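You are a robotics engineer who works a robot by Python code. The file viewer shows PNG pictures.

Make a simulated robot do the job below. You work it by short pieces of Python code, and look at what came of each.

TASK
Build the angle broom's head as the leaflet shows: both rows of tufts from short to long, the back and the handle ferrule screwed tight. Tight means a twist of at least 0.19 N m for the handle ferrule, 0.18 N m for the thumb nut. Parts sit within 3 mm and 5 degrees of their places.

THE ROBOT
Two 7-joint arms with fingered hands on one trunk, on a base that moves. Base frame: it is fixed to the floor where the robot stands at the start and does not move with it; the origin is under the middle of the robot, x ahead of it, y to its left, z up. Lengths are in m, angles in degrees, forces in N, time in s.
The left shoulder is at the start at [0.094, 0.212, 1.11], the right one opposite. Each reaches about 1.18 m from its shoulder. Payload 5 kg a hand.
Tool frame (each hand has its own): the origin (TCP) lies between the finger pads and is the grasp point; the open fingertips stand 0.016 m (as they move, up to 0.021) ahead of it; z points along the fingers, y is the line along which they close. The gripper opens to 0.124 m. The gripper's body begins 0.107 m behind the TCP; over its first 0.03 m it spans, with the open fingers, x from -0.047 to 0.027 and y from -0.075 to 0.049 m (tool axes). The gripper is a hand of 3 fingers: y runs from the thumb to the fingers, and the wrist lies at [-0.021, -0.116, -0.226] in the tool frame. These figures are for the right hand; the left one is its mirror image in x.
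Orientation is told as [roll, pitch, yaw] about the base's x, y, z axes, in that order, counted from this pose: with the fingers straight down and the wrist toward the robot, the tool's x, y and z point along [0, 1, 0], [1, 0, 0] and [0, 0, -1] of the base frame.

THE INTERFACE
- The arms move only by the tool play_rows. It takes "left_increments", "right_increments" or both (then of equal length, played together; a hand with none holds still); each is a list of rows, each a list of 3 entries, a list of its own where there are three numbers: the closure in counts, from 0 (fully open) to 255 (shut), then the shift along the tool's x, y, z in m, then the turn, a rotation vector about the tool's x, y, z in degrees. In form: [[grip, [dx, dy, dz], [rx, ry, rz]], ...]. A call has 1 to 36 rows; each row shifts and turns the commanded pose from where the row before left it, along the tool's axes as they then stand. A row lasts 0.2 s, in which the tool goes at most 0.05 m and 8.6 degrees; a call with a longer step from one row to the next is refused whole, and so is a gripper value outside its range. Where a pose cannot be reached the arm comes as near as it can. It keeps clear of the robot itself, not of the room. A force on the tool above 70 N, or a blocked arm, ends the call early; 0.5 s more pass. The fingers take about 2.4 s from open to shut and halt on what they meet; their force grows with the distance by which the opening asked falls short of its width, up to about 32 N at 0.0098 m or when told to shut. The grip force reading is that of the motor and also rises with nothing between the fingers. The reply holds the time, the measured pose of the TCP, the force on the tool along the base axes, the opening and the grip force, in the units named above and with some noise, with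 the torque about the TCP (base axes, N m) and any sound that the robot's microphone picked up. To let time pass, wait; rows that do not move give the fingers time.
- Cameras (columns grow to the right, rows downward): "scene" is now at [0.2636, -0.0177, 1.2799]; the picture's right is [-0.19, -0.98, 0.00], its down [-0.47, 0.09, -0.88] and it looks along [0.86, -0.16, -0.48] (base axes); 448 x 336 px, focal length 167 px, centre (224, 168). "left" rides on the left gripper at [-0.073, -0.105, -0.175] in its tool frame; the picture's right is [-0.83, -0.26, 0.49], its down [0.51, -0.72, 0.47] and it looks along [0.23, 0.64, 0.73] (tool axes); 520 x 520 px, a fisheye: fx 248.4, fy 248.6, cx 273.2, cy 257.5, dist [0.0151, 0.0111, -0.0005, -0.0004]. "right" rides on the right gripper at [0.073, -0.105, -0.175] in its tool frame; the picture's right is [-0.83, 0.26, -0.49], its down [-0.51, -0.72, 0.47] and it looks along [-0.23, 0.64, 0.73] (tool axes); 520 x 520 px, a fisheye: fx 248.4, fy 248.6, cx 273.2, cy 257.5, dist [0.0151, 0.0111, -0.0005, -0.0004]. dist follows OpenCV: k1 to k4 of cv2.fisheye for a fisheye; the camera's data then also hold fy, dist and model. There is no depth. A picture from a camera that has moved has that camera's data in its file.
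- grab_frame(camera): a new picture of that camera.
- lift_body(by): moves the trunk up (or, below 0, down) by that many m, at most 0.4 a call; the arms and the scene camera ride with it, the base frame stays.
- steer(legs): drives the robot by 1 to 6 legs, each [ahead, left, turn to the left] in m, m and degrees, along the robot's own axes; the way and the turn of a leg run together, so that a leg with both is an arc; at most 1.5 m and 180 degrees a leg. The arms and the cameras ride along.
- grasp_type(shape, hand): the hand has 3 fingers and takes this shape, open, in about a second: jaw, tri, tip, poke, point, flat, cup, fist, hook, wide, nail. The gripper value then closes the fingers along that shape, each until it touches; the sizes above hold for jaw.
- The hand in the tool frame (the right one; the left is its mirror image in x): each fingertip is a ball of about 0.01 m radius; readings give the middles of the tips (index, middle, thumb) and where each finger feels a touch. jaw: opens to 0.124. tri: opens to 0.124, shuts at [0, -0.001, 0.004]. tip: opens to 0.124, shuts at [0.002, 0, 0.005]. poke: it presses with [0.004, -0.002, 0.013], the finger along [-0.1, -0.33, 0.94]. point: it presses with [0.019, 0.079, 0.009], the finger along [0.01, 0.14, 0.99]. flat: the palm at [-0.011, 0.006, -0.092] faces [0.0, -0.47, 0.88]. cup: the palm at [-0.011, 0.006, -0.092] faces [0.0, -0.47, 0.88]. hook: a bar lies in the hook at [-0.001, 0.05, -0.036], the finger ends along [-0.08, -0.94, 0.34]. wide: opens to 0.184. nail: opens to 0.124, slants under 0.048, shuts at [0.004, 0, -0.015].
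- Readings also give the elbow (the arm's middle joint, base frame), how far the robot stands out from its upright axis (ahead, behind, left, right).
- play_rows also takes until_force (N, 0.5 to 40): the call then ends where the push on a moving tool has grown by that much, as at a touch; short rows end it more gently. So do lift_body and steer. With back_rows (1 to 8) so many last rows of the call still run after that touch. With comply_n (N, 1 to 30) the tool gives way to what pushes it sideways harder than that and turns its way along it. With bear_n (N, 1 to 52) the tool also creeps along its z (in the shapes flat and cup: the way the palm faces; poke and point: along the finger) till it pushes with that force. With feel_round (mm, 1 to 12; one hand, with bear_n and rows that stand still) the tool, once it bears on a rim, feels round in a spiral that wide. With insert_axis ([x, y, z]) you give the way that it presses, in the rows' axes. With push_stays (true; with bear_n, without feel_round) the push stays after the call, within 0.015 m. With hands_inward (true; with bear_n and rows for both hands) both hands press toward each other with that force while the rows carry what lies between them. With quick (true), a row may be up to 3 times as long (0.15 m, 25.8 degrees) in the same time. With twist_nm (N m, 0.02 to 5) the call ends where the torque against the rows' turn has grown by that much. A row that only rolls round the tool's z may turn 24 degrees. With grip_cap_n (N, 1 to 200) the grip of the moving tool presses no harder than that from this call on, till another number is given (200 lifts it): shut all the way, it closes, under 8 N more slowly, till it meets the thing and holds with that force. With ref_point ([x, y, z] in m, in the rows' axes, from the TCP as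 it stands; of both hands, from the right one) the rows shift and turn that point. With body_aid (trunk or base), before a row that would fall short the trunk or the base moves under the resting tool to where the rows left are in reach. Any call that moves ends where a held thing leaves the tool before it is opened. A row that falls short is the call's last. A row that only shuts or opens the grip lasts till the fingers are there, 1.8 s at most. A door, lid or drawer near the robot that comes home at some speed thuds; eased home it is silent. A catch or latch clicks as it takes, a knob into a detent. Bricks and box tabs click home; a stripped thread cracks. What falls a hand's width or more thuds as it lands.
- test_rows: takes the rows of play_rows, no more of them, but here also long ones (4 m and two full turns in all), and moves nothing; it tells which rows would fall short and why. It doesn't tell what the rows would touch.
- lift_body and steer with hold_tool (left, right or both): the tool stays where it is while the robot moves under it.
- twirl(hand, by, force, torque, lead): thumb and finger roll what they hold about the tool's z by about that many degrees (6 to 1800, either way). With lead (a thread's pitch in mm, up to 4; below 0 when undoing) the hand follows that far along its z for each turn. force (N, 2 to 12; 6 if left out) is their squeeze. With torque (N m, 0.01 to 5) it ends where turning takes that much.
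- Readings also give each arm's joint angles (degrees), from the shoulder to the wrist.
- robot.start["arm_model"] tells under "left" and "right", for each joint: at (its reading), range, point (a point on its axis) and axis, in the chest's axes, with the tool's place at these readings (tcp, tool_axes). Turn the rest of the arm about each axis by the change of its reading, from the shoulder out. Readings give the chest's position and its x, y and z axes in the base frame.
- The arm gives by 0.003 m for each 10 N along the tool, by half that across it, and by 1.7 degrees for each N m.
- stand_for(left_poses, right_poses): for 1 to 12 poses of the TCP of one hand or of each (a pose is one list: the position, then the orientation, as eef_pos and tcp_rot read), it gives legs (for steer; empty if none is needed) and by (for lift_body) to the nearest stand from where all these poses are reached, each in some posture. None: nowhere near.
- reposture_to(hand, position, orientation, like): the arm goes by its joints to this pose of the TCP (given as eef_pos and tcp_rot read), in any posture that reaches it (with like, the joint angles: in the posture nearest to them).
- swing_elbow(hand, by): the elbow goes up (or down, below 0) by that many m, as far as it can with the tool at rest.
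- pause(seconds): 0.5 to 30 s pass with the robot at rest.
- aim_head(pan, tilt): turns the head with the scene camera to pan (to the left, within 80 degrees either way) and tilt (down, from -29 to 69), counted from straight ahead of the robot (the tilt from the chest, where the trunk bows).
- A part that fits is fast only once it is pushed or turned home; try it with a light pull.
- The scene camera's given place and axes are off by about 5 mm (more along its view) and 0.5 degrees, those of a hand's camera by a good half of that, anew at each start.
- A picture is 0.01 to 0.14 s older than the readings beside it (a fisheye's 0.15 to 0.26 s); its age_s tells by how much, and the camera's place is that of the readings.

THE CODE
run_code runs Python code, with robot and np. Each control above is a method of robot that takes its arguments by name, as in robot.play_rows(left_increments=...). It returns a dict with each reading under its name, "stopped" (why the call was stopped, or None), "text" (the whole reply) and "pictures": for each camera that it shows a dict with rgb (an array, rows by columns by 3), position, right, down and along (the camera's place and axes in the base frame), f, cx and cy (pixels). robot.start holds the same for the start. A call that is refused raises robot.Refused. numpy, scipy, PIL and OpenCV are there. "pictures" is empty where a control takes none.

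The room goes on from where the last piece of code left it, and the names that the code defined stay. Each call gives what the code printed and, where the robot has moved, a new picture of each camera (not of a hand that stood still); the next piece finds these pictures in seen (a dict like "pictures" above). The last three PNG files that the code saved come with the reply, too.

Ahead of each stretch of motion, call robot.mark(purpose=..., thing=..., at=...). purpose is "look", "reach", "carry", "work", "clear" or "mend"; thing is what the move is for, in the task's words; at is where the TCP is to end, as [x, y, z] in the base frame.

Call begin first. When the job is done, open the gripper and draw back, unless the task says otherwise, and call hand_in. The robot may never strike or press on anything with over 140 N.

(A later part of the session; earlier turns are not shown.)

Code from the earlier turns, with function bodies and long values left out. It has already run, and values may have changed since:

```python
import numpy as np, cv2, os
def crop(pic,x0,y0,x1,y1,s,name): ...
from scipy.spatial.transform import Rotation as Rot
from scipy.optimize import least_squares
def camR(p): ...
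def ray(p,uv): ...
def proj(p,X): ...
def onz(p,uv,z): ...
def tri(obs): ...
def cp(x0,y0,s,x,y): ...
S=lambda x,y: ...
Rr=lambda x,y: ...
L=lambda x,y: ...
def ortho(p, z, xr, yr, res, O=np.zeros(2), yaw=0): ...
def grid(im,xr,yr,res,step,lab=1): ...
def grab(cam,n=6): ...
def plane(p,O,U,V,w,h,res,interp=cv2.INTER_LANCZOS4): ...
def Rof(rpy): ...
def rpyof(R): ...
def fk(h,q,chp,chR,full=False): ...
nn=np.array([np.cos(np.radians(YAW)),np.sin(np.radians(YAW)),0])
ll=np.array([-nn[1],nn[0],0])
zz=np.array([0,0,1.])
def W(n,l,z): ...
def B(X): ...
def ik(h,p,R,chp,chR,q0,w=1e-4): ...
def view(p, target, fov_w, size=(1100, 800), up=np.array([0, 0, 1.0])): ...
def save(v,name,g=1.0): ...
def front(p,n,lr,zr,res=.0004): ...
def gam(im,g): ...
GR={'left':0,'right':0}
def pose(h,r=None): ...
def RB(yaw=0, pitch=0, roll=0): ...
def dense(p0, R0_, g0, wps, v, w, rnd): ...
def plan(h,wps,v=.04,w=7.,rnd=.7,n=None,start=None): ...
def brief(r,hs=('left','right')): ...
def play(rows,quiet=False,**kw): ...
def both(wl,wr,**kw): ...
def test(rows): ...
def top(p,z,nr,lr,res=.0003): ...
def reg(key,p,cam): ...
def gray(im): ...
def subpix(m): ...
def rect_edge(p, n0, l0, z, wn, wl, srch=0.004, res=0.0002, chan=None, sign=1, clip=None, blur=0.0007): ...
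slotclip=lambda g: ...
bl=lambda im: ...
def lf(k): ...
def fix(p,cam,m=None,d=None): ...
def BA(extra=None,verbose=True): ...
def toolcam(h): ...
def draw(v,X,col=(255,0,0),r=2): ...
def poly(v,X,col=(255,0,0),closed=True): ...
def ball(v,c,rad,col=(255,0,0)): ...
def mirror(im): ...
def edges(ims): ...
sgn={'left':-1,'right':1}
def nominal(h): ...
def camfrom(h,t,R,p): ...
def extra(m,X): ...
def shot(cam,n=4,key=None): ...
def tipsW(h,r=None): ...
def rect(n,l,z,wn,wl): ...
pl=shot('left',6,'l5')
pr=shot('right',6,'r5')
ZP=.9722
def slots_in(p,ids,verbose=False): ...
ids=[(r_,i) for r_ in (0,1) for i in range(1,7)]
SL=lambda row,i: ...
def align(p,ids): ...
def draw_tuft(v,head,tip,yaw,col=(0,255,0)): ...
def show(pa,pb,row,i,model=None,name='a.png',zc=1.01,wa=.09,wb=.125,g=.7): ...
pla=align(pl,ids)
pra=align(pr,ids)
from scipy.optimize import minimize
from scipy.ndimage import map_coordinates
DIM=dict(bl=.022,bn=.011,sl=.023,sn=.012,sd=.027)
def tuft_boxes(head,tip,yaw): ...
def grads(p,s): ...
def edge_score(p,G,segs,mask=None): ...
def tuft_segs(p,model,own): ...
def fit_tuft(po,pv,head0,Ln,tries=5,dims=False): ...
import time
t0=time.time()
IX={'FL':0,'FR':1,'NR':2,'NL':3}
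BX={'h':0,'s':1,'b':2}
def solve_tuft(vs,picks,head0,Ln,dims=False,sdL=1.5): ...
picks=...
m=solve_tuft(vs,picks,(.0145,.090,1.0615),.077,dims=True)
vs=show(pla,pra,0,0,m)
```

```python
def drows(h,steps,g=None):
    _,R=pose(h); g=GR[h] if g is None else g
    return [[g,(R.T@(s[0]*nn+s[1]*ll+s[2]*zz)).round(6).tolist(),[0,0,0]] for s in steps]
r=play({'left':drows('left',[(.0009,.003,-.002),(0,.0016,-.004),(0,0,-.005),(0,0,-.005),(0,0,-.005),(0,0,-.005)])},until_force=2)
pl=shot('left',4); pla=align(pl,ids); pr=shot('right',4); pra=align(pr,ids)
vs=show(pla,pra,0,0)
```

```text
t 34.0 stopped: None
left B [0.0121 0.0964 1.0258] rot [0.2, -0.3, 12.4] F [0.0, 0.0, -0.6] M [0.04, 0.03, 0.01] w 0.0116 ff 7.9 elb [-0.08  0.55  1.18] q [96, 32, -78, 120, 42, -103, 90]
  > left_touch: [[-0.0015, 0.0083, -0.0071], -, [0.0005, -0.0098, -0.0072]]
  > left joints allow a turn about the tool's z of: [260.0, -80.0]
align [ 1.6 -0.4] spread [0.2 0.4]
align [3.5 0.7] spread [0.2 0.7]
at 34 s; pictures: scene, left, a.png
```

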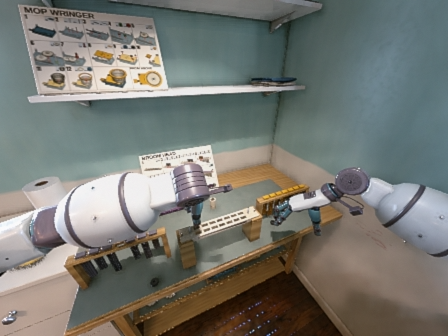

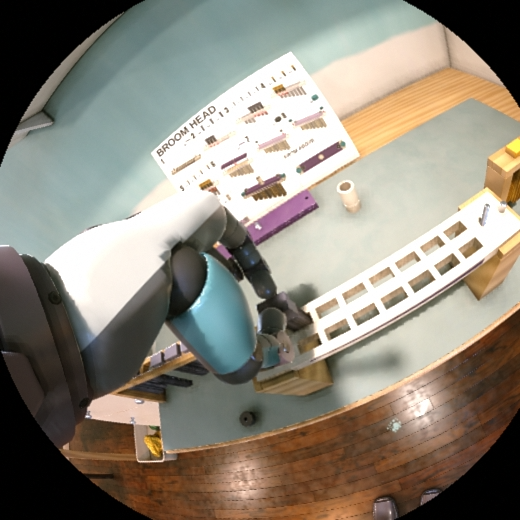

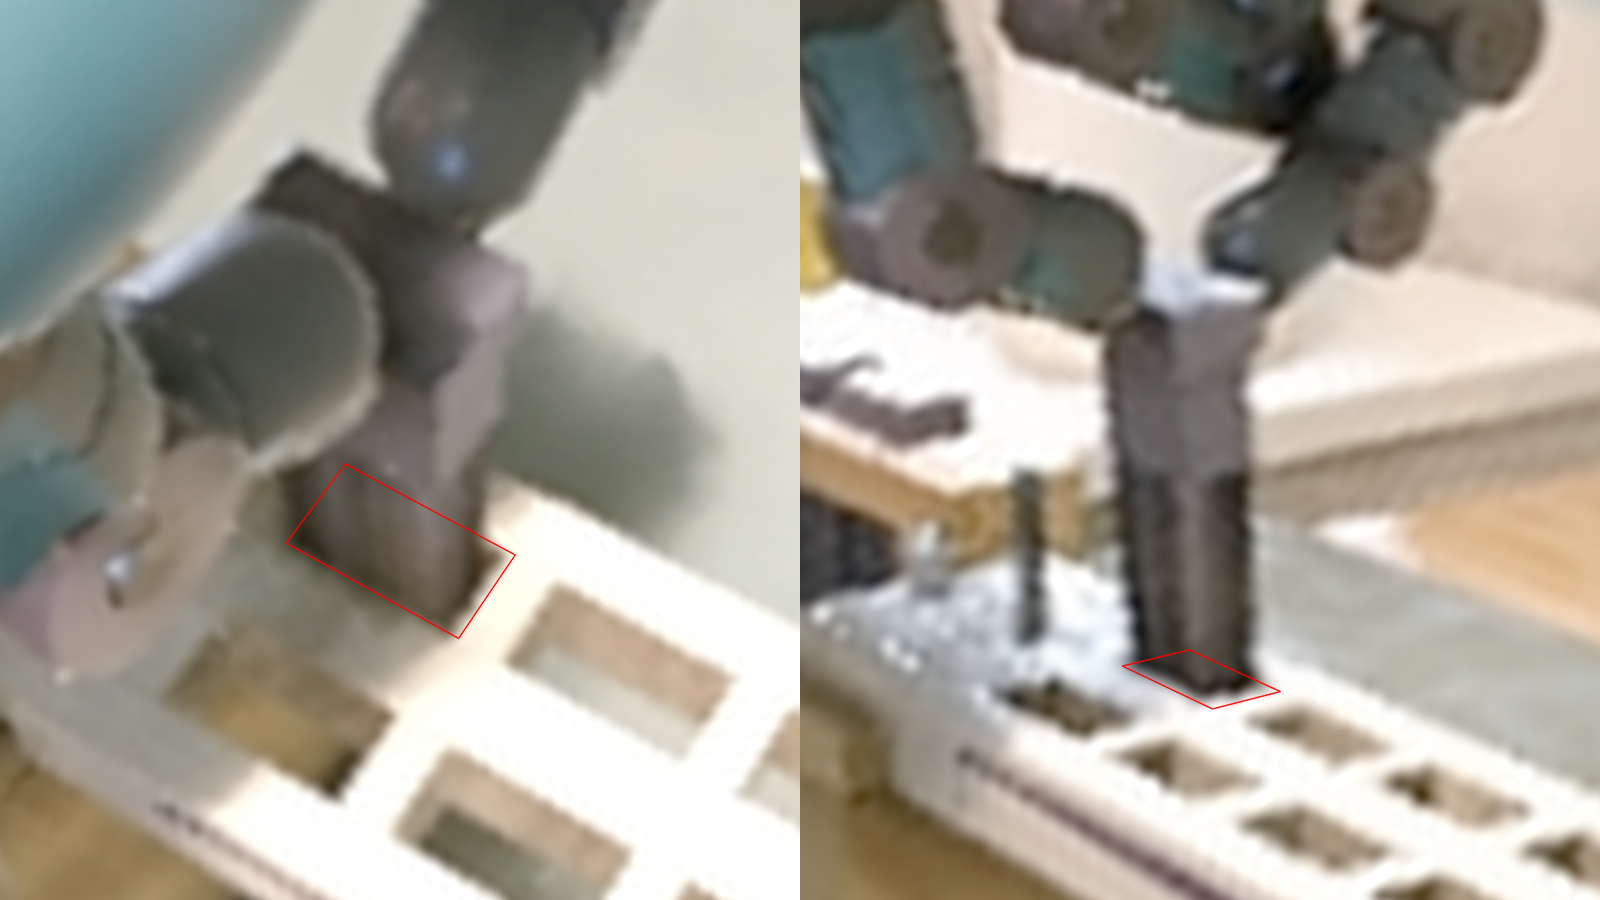

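```python
DIM.update(bl=.0205,bn=.011)
picks=[('bvFR',(490,480)),('bvFR',(482,540)),('bvNL',(285,475)),('h0FR',(532,266)),('h0FL',(298,140)),
('bvNL',(1115,490)),('bvNL',(1136,650)),('bvFR',(1250,490)),('bvFR',(1254,660)),('h0NRFR',(1230,305))]
m=solve_tuft(vs,picks,(.012,.093,1.034),.078)
d=np.array(SL(0,0))-m[0][:2]; print(d)
steps=[(d[0]/5,d[1]/5,-.005)]*5+[(0,0,-.005)]*7
r=play({'left':drows('left',steps)},until_force=2)
pl=shot('left',4); pla=align(pl,ids); pr=shot('right',4); pra=align(pr,ids)
vs=show(pla,pra,0,0,zc=.99)
```

```text
res [-0.8  1.5 -0.   0.8  0.3 -0.8 -0.9  0.7 -1.6 -0.8  0.8 -0.9 -1.1  0.5  0.6 -0.  -1. ]
head [   9.3   94.2 1035.5] tip [ 15.   93.7 957.5] yaw -2.9 len 78.0
[ 0.0053 -0.001 ]
t 36.4 stopped: stopped in row 10 (left hand): the force on the tool changed by as much as was asked; the commanded pose now lies on the row's line, as far along as the tool got
left B [0.0189 0.0941 0.9854] rot [0.2, -0.3, 12.4] F [-0.8, -0.3, 0.1] M [-0.01, 0.0, -0.01] w 0.0106 ff 8.0 elb [-0.09  0.56  1.16] q [94, 32, -80, 118, 38, -100, 90]
  > left_touch: [[-0.0004, 0.0079, -0.0067], -, [0.0011, -0.0094, -0.006]]
  > left joints allow a turn about the tool's z of: [250.0, -80.0]
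  > stopped in row 10 (left hand): the force on the tool changed by as much as was asked; the commanded pose now lies on the row's line, as far along as the tool got
align [ 1.3 -1.6] spread [0.2 0.3]
align [3.2 0.7] spread [0.3 0.9]
at 36 s; pictures: scene, left, a.png
```

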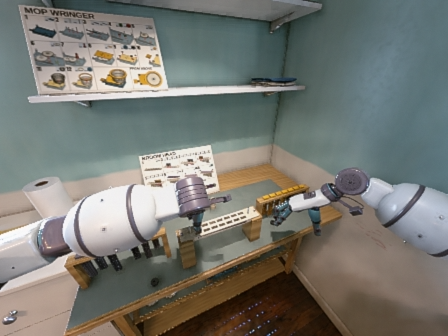

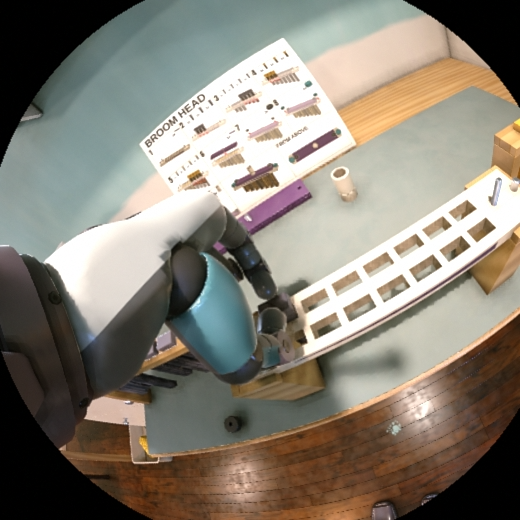

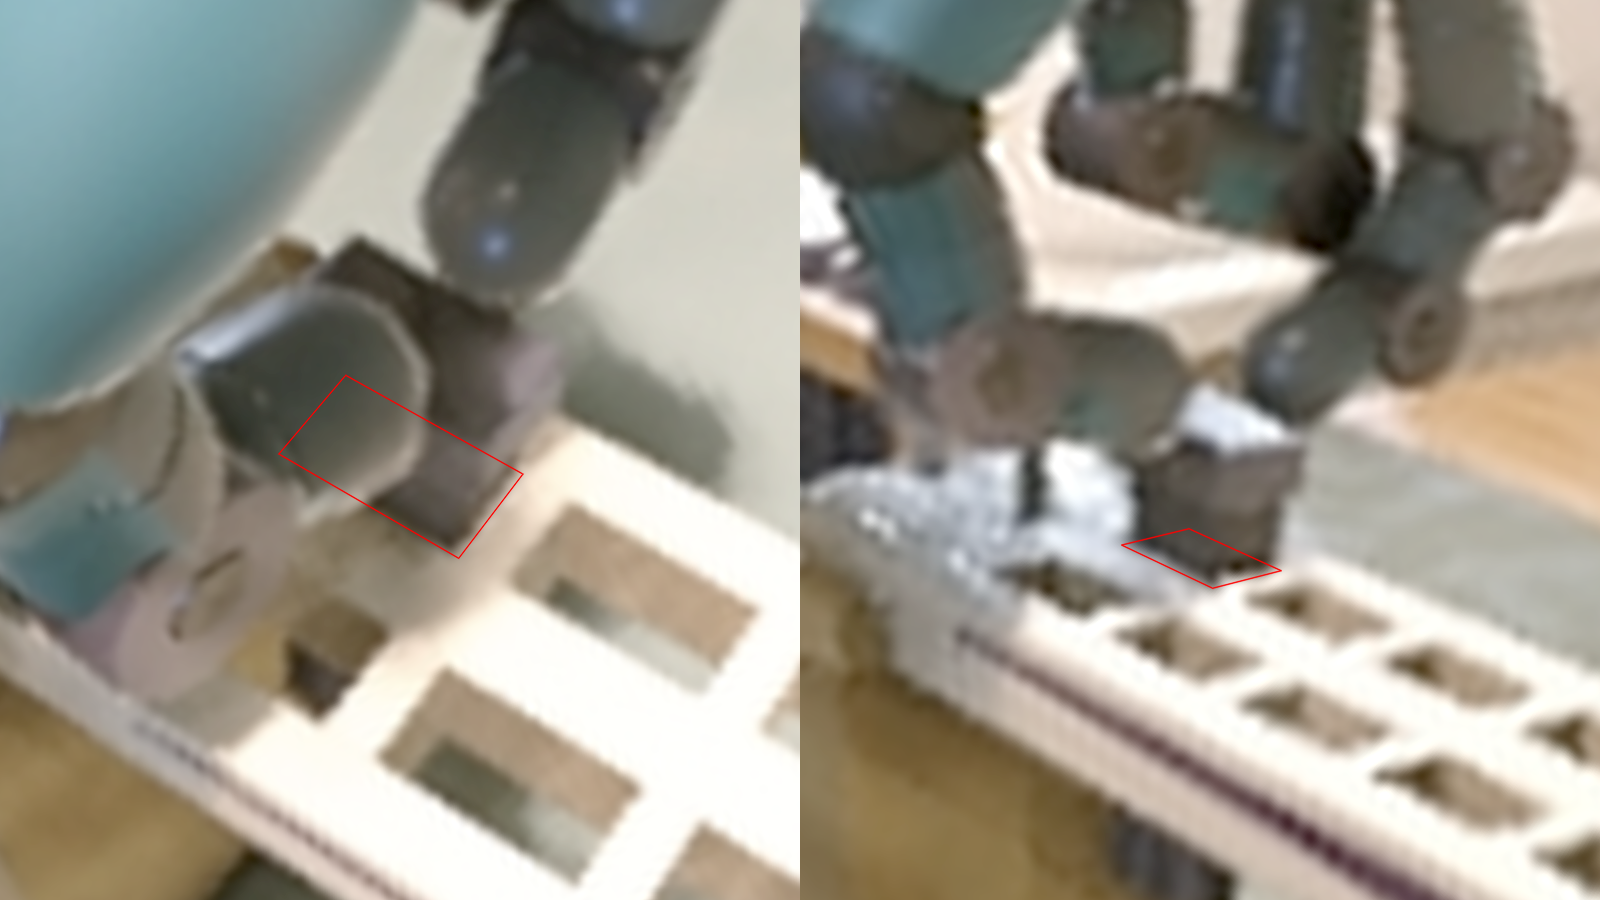

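```python
r=play({'left':drows('left',[(-.002,0,-.003)]+[(0,0,-.004)]*4)},until_force=3)
pl=shot('left',4); pla=align(pl,ids); pr=shot('right',4); pra=align(pr,ids)
vs=show(pla,pra,0,0,zc=.99)
```

```text
t 38.0 stopped: stopped in row 5 (left hand): the force on the tool changed by as much as was asked; the commanded pose now lies on the row's line, as far along as the tool got
left B [0.0171 0.095  0.9722] rot [0.1, -0.3, 12.4] F [0.2, 0.7, 1.2] M [-0.03, 0.0, -0.01] w 0.0117 ff 7.8 elb [-0.09  0.56  1.15] q [93, 32, -80, 118, 37, -99, 91]
  > left_touch: [[-0.0018, 0.0083, -0.0084], -, [0.0002, -0.01, -0.0075]]
  > left joints allow a turn about the tool's z of: [260.0, -80.0]
  > stopped in row 5 (left hand): the force on the tool changed by as much as was asked; the commanded pose now lies on the row's line, as far along as the tool got
align [ 1.3 -1.9] spread [0.1 0.3]
align [3.8 1.1] spread [0.2 0.6]
at 38 s; pictures: scene, left, a.png
```

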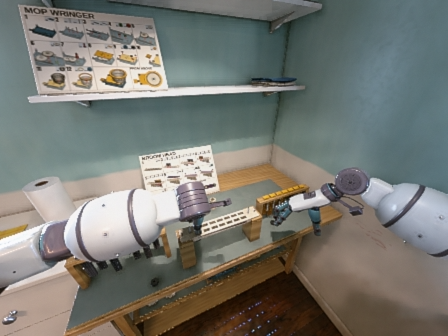

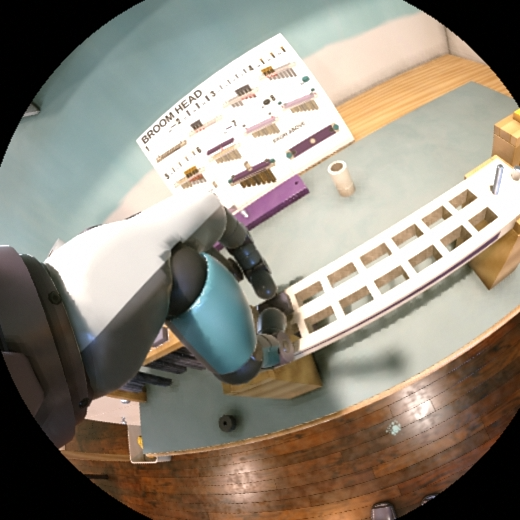

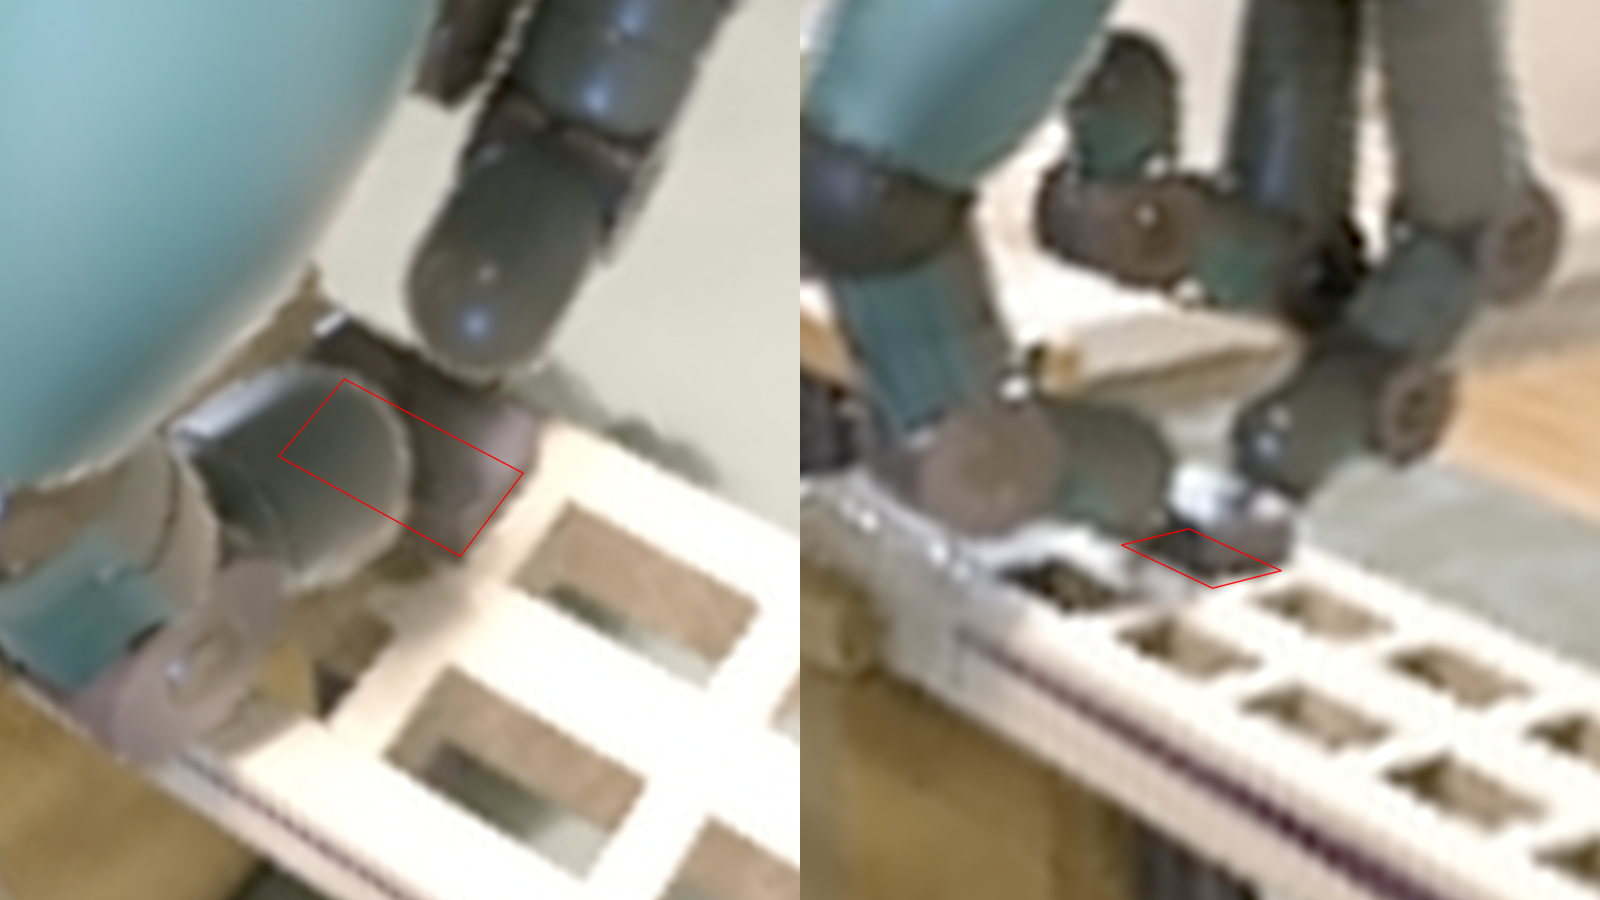

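```python
RN={'left':RB(3.5,-3.9),'right':RB(-3.5,-3.9)}
CN={h:np.array([sgn[h]*.004,0,-.0154]) for h in sgn}
def tcp(h,n,l,z,R=None): return W(n,l,z)-(RN[h] if R is None else R)@CN[h]
def pinch(h): t,R=pose(h); return B(t+R@CN[h])
ZB=.9712
def bar_back(p,l0,l1,n0=.0704):
    nr=(n0-.006,n0+.006); im=top(p,ZB,nr,(l0,l1),.0001).astype(np.float32); g=bl(im)
    g=cv2.GaussianBlur(g,(0,0),5); d=np.gradient(g,axis=0); pk=np.argmax(d[10:-10],0)+10
    return nr[1]-np.median(pk)*.0001,np.percentile(pk,[25,75])*.1
GL=[.3552-.0363*(i-3) for i in range(7)]
def go_hover(h,n,l,name,up=.03):
    b=pinch(h)
    robot.mark(purpose='clear',thing=name[0],at=tcp(h,b[0],b[1],b[2]+up).tolist())
    play({h:[[212,[0,0,0],[0,0,0]]]},quiet=True)
    robot.mark(purpose='reach',thing=name[1],at=tcp(h,n,l,ZB+.01).tolist())
    s=np.sign(l-b[1])
    return play({h:plan(h,[(tcp(h,b[0],b[1],1.015),RN[h],212,.015),(tcp(h,b[0]+.005,b[1]+s*.015,1.035),RN[h],212,.025),(tcp(h,n,l-s*.02,1.035),RN[h],212,.042),(tcp(h,n,l,1.02),RN[h],212,.02),(tcp(h,n,l,1.0),RN[h],212,.012)],rnd=.6)})
def look_rack(h,n,l,lr):
    p=shot(h,4); nb,q=bar_back(p,*lr); print('bar centre n',round(nb-.0163,4),q,'pinch',pinch(h))
    v=view(p,W(n,l,.985),.12,(800,600)); poly(v,rect(nb-.0163,l,.9792,.0172,.0283))
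    for t in tipsW(h)[[0,2]]: ball(v,t,.009,(0,255,0))
    return p,nb-.0163,v
r=go_hover('left',.054,GL[6],('grey tuft 1','grey tuft 2'))
pl,nb,v=look_rack('left',.054,GL[6],(.21,.24))
pr=shot('right',4); v2=view(pr,W(0,.06,.95),.2,(800,600)); save(np.hstack([v['rgb'],v2['rgb']]),'a.png',.8)
```

```text
t 42.1 stopped: None
left B [0.0537 0.2516 0.9857] rot [-0.4, -3.7, 16.1] F [0.3, 0.4, 0.4] M [0.02, 0.0, 0.0] w 0.0215 ff 0.0 elb [-0.15  0.7   1.18] q [91, 51, -77, 126, 36, -92, 86]
  > left joints allow a turn about the tool's z of: [250.0, -80.0]
bar centre n 0.0534 [6.4 6.8] pinch [0.0529 0.2477 1.0011]
at 42 s; pictures: scene, left, a.png
```

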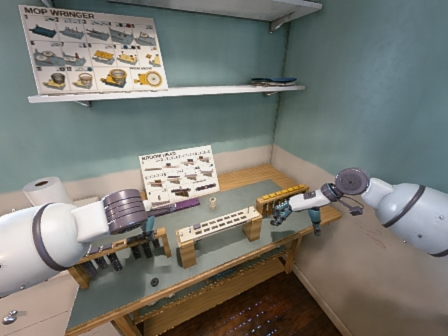

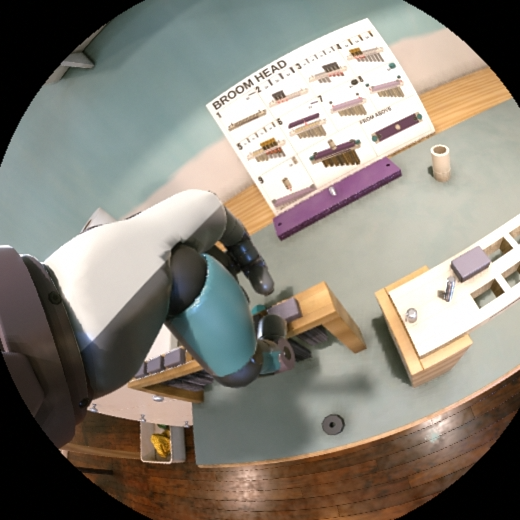

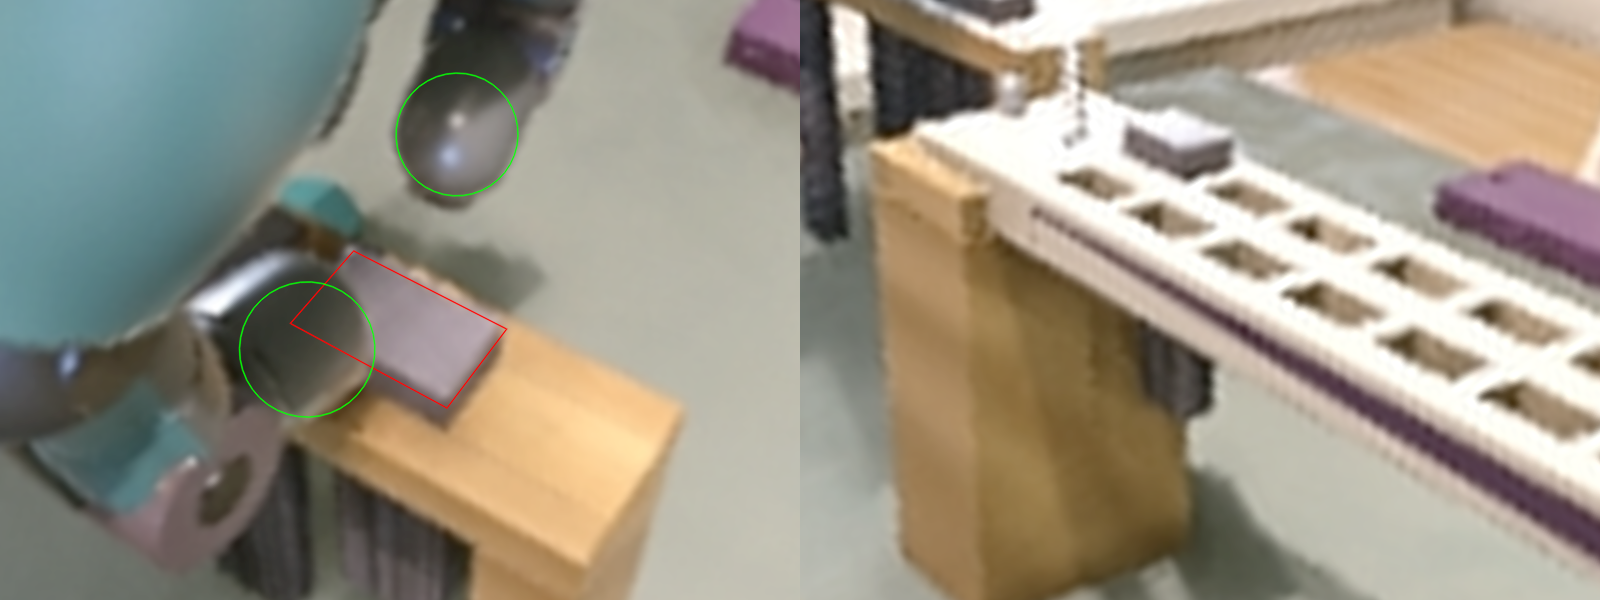

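```python
def pick(h,n,l,g=215,cap=5):
    b=pinch(h); dn,dl=n-b[0],l-b[1]; dz=ZB+.0135-b[2]
    k=max(2,int(np.ceil(-dz/.0045)))
    steps=[(dn/2 if i<2 else 0,dl/2 if i<2 else 0,dz/k) for i in range(k)]+[(0,0,-.002)]*4
    r=play({h:drows(h,steps,g)},until_force=2.5); print('pinch',pinch(h),r[h+'_fingertips'])
    z=pinch(h)[2]
    if not r['stopped'] or z>ZB+.0128 or z<ZB+.007: print('CHECK'); return False
    r=play({h:[[255,[0,0,0],[0,0,0]]]},grip_cap_n=cap,bear_n=2); print('pinch',pinch(h),r[h+'_fingertips'])
    return True
ok=pick('left',.0537,.2468)
pl=shot('left',4); v=view(pl,W(.054,GL[6],.975),.09,(900,700)); save(v,'a.png',.8)
```

```text
t 44.0 stopped: stopped in row 7 (left hand): the force on the tool changed by as much as was asked; the commanded pose now lies on the row's line, as far along as the tool got
left B [0.0534 0.2501 0.9666] rot [-0.4, -3.7, 16.1] F [0.1, 0.0, 1.8] M [-0.02, 0.03, -0.03] w 0.0207 ff 0.1 elb [-0.15  0.7   1.17] q [90, 51, -79, 125, 34, -91, 87]
  > left_touch: [-, -, [0.0033, -0.0141, -0.0068]]
  > left joints allow a turn about the tool's z of: [250.0, -80.0]
  > stopped in row 7 (left hand): the force on the tool changed by as much as was asked; the commanded pose now lies on the row's line, as far along as the tool got
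pinch [0.0527 0.2461 0.982 ] [[-0.0042, 0.0202, -0.0156], [0.013, -0.0038, -0.0567], [-0.0032, -0.0206, -0.0162]]
t 45.1 stopped: None
left B [0.0537 0.2503 0.9661] rot [-0.4, -3.7, 16.1] F [0.4, 0.7, 0.9] M [0.02, -0.06, -0.02] w 0.0142 ff 4.9 elb [-0.15  0.7   1.17] q [90, 51, -79, 125, 34, -91, 87]
  > left_touch: [[-0.0049, 0.0084, -0.0148], -, [-0.0028, -0.0101, -0.0157]]
  > left joints allow a turn about the tool's z of: [250.0, -80.0]
pinch [0.053  0.2464 0.9815] [[-0.0067, 0.0155, -0.0154], [0.013, -0.0049, -0.0604], [-0.0026, -0.0174, -0.017]]
at 45 s; pictures: scene, left, a.png
```

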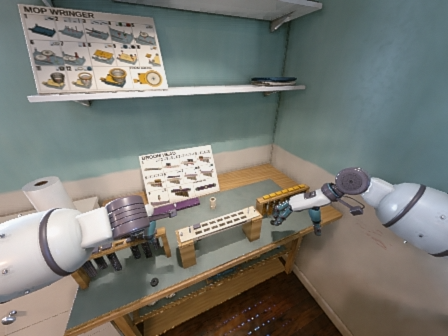

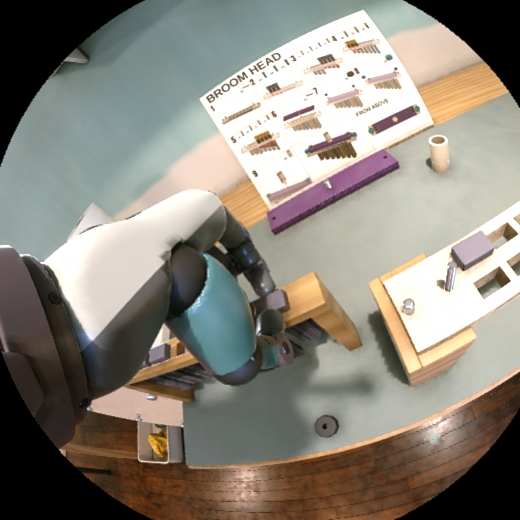

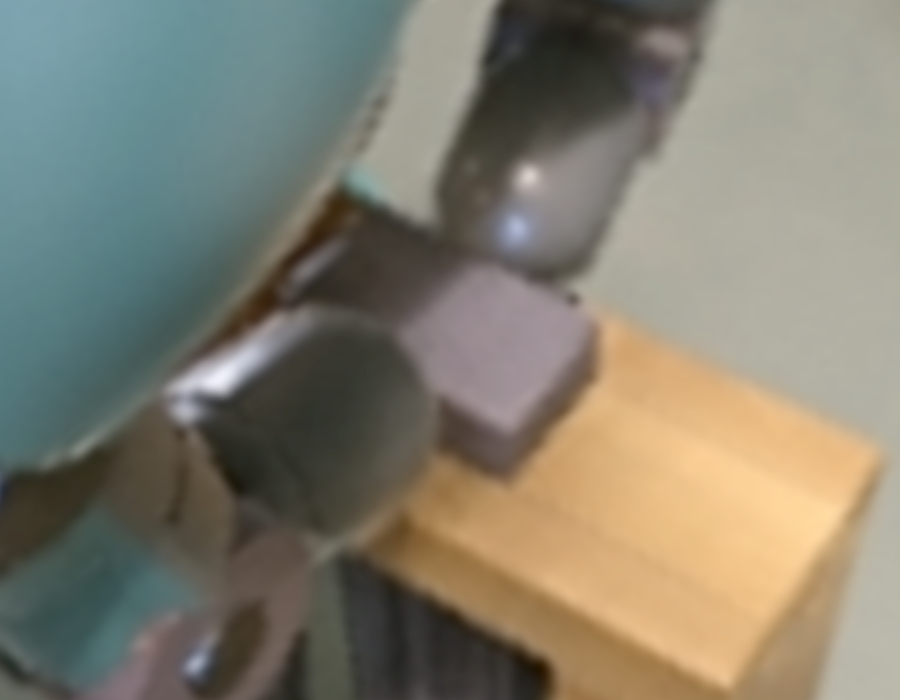

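```python
LN=[.078+.0085*k for k in range(7)]
def carry(h,row,i,name,off=(0,0)):
    b=pinch(h); n,l=SL(row,i); n+=off[0]; l+=off[1]; zt=.984+.002+LN[i]; s=np.sign(l-b[1]); R=RN[h]
    robot.mark(purpose='carry',thing=name,at=tcp(h,*SL(row,i),.982).tolist())
    wp=[(tcp(h,b[0],b[1],b[2]+.01),R,255,.008),(tcp(h,b[0],b[1],zt+.004),R,255,.018),(tcp(h,b[0]-.002,b[1]+s*.02,zt+.022),R,255,.025),(tcp(h,n+.012,l-s*.03,zt+.022),R,255,.04),(tcp(h,n,l,zt+.012),R,255,.022),(tcp(h,n,l,zt),R,255,.012)]
    return play({h:plan(h,wp,rnd=.6)})
def inspect(h,row,i,ids,model=True):
    global pa,pb,vs,head0
    o='right' if h=='left' else 'left'
    p=shot(h,4); pa=align(p,ids); pb=align(shot(o,4),ids)
    head0=pinch(h)+[0,0,-.002]+B(pa['position'])-B(p['position'])
    print('head0',head0,'slot',SL(row,i))
    vs=show(pa,pb,row,i,None,zc=1.015,wa=.09,wb=.125+.008*i); 
r=carry('left',0,1,'grey tuft 2')
ids=[(r_,i) for r_ in (0,1) for i in range(3,7)]+[(1,2)]
inspect('left',0,1,ids)
```

```text
t 48.6 stopped: None
left B [0.0145 0.0672 1.0578] rot [0.2, -4.1, 15.7] F [-2.0, 0.1, -0.9] M [0.0, -0.01, 0.03] w 0.0127 ff 5.1 elb [-0.06  0.52  1.24] q [105, 28, -84, 118, 45, -104, 98]
  > left_touch: [[-0.0055, 0.008, -0.0137], -, [-0.004, -0.0092, -0.0156]]
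  > left joints allow a turn about the tool's z of: [260.0, -70.0]
align [-0.8  0.1] spread [0.1 0.1]
align [ 1.8 -0.4] spread [0.2 0.6]
head0 [0.0144 0.063  1.0711] slot (0.014410000000000001, 0.062200000000000005)
at 49 s; pictures: scene, left, a.png
```

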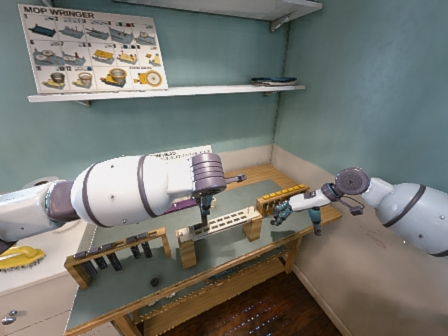

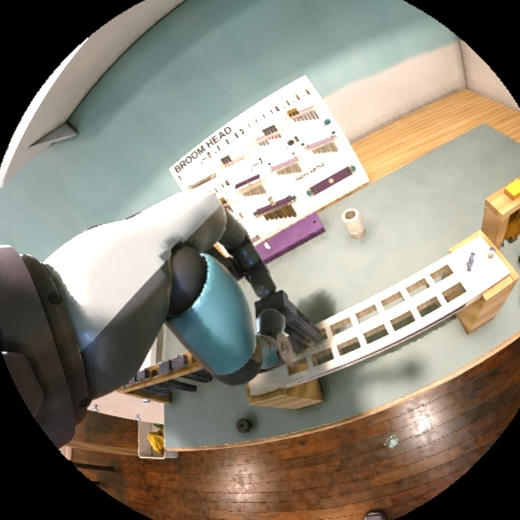

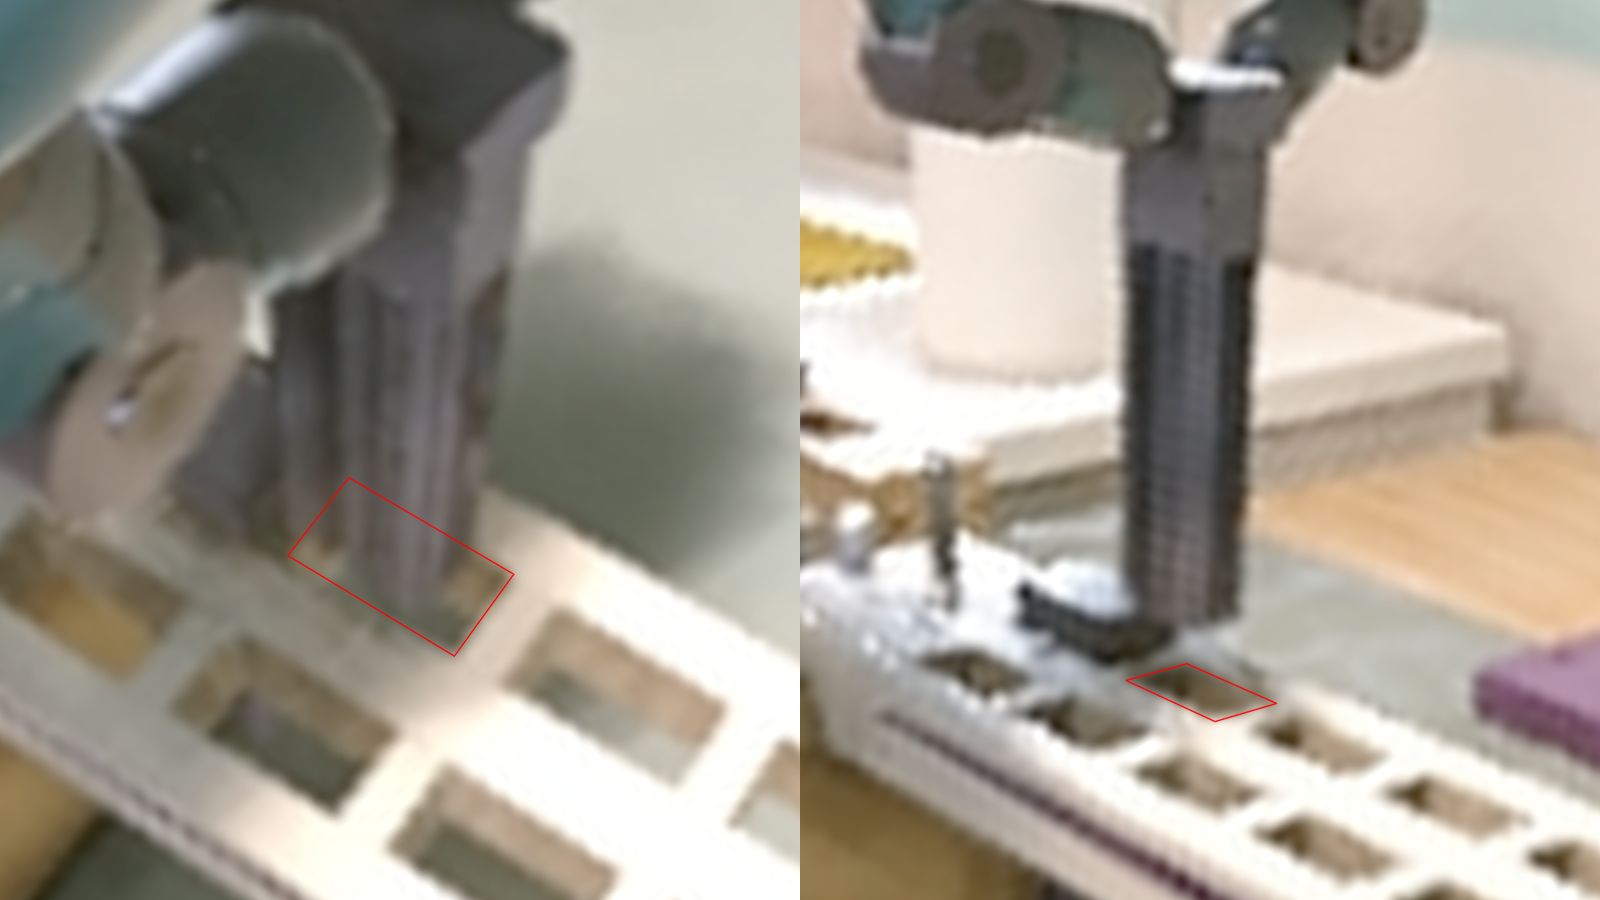

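```python
def tuft_boxes(head,tip,yaw):
    head=W(*head);tip=W(*tip); a=(head-tip); Lh=np.linalg.norm(a); a/=Lh
    e=np.cos(np.radians(yaw))*ll-np.sin(np.radians(yaw))*nn; e=e-a*(e@a); e/=np.linalg.norm(e); f=np.cross(e,a)
    out=[]
    for lv in [[(0,.0278,.0168),(.008,.0278,.0168)],[(.008,.0225,.0117),(.027,.022,.0112)],[(.027,.0215,.0105),(Lh,.0195,.0093)]]:
        out.append(np.array([[head-a*d+e*sl*wl/2+f*sn*wn/2 for sn,sl in[(1,1),(1,-1),(-1,-1),(-1,1)]] for d,wl,wn in lv]))
    return out
picks=[('bvFR',(507,330)),('bvFR',(474,540)),('bvNL',(273,320)),('bvNL',(286,500)),('b1NR',(412,622)),('h0FR',(578,48)),
('bvNL',(1125,280)),('bvNL',(1127,570)),('bvFR',(1255,280)),('bvFR',(1240,600)),('b1NRFR',(1215,628)),('h0NRFR',(1240,92))]
m=solve_tuft(vs,picks,head0,LN[1])
_=show(pa,pb,0,1,m,zc=1.015,wa=.09,wb=.133)
```

```text
res [-1.6  0.1  0.2  0.7  1.9 -0.4  1.1 -0.6 -0.2 -0.9 -1.6 -1.7 -0.1 -1.8 -1.  -0.6  1.7 -0.7 -2.1]
head [  11.8   61.5 1075.5] tip [  8.5  60.9 987.9] yaw -6.3 len 87.6
at 49 s; pictures: a.png
```

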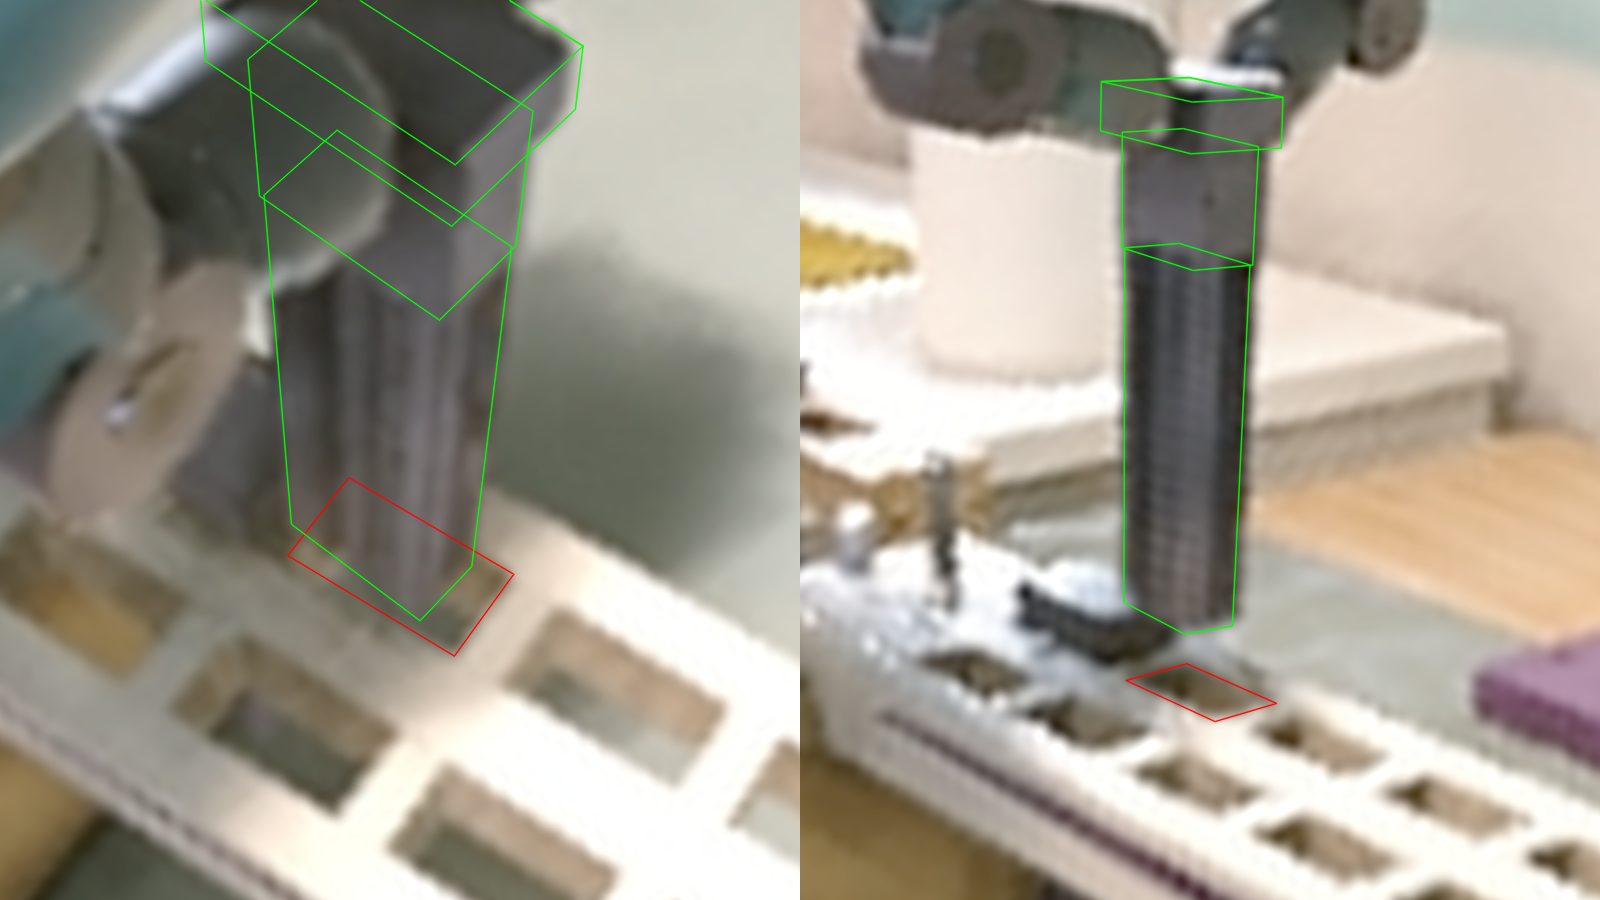

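```python
def solve_tuft(vs,picks,head0,Ln,sdL=1.):
    head0=np.array(head0)
    def mk(x): return (head0+x[:3]*1e-3, head0+np.array([x[3],x[4],x[2]+x[5]])*1e-3-[0,0,Ln], x[6])
    def f(x):
        bx=tuft_boxes(*mk(x)); out=[]
        for spec,uv in picks:
            vi=0 if uv[0]<800 else 1; v=vs[vi]; uv=np.array([uv[0]-800*vi,uv[1]],float); b=bx[BX[spec[0]]]; s=5.
            if spec[1] in '01':
                if len(spec)==4: out+=list((proj(v,b[int(spec[1])][IX[spec[2:]]])-uv)/(s*1.4)); continue
                A,Bq=proj(v,b[int(spec[1])][[IX[spec[2:4]],IX[spec[4:6]]]]); s=7.
            else: A,Bq=proj(v,b[:,IX[spec[2:]]])
            d=(Bq-A)/np.linalg.norm(Bq-A); out.append((d[0]*(uv-A)[1]-d[1]*(uv-A)[0])/s)
        return np.array(out+list(x[:3]/[1.2,2,.8])+[x[5]/sdL,x[6]/1.5])
    o=least_squares(f,np.zeros(7)); e=f(o.x); m=mk(o.x)
    print('res',e.round(1)); print('head',(m[0]*1000).round(1),'tip',(m[1]*1000).round(1),'yaw',round(m[2],1),'len',round(1000*(m[0][2]-m[1][2]),1)); return m
m=solve_tuft(vs,picks+[('h0NR',(466,152))],head0+[0,0,.0012],LN[1])
_=show(pa,pb,0,1,m,zc=1.015,wa=.09,wb=.133)
```

```text
res [-1.2  0.2 -0.   0.2  1.9 -0.3  0.6 -1.7 -0.1 -1.1 -0.1 -0.8 -0.7 -2.7  0.3  0.7 -0.8 -0.3  1.1  0.3 -1.6]
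head [  13.5   62.4 1073.2] tip [  8.5  61.  987. ] yaw -2.4 len 86.2
at 49 s; pictures: a.png
```

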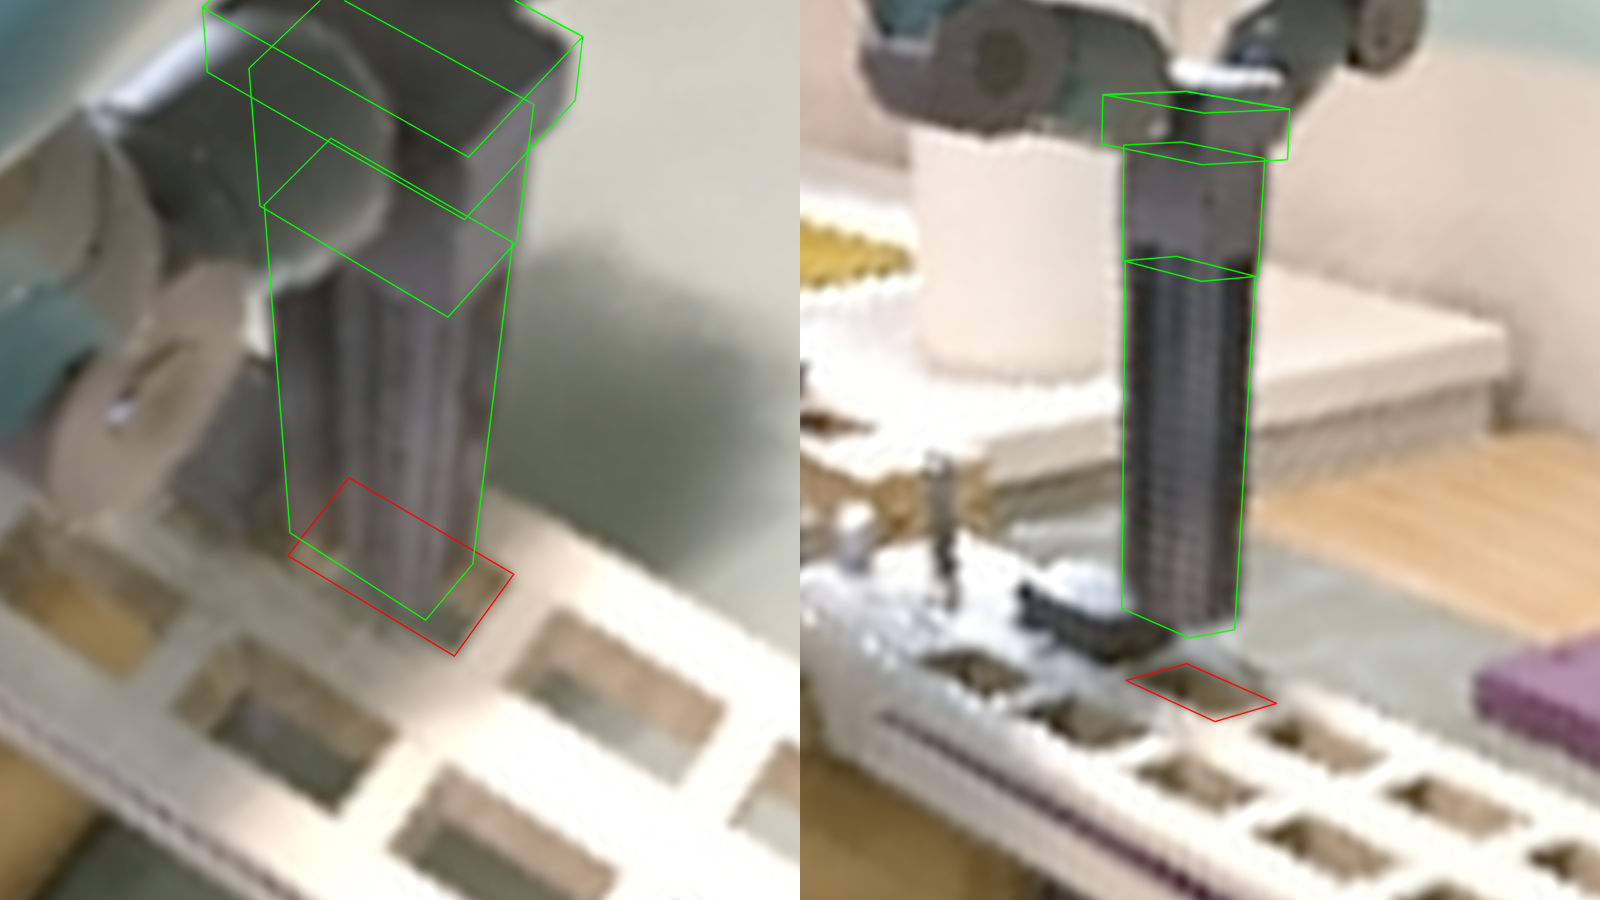

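```python
def insert(h,row,i,m,zend=.977,thr=3,gain=1.):
    head,tip=W(*m[0]),W(*m[1]); t,R=pose(h); off=W(*pinch(h))+[0,0,-.002]-W(*head0)   # reading minus aligned frame
    a=(head-tip); Ln=np.linalg.norm(a); a/=Ln
    ax=np.cross(a,zz); dR=Rot.from_rotvec(ax*gain); a2=dR.apply(a)
    tip2=W(*SL(row,i),min(m[1][2]-.004,ZP+.008)); head2=tip2+a2*Ln
    t2=head2+off+dR.apply(t-(head+off)); R2=dR.as_matrix()@R
    print('turn',np.degrees(B(dR.as_rotvec()+W(0,0,0))).round(1),'move',((B(t2)-B(t))*1000).round(1))
    k=2 if np.linalg.norm(t2-t)<.01 else 3; rows=[];Rp=R;pp=t
    for j in range(1,k+1):
        Rj=Rot.from_rotvec(dR.as_rotvec()*j/k).as_matrix()@R; pj=t+(t2-t)*j/k
        rows.append([255,(Rp.T@(pj-pp)).tolist(),np.degrees(Rot.from_matrix(Rp.T@Rj).as_rotvec()).tolist()]); Rp=Rj;pp=pj
    D=head2[2]-zend; n=int(np.ceil(D/.005)); lat=W(*SL(row,i),0)-head2*[1,1,0]
    rows+=[[255,(R2.T@(lat/n+[0,0,-D/n])).tolist(),[0,0,0]]]*n
    r=play({h:rows},until_force=thr); print('pinch',pinch(h)); return r
def after(h,row,i,ids):
    o='right' if h=='left' else 'left'
    return show(align(shot(h,3),ids),align(shot(o,3),ids),row,i,zc=.99)
m=(m[0],m[1]+[.0005,.0002,0],m[2])
r=insert('left',0,1,m)
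_=after('left',0,1,ids)
```

```text
turn [ 0.8 -2.9  0. ] move [ 1.7 -0.  -6.5]
t 52.5 stopped: stopped in row 17 (left hand): the force on the tool changed by as much as was asked; the commanded pose now lies on the row's line, as far along as the tool got
left B [0.0162 0.0653 0.9831] rot [0.7, -7.0, 15.8] F [1.0, 0.1, 0.1] M [0.04, 0.01, 0.02] w 0.0129 ff 4.5 elb [-0.06  0.51  1.2 ] q [101, 28, -90, 118, 36, -102, 101]
  > left_touch: [[-0.0044, 0.0076, -0.0162], -, [-0.0031, -0.0084, -0.0163]]
  > left joints allow a turn about the tool's z of: [260.0, -70.0]
  > stopped in row 17 (left hand): the force on the tool changed by as much as was asked; the commanded pose now lies on the row's line, as far along as the tool got
pinch [0.0146 0.0611 0.9983]
align [ 0.  -0.5] spread [0.2 0.2]
align [3.3 0.1] spread [0.3 0.4]
at 53 s; pictures: scene, left, a.png
```

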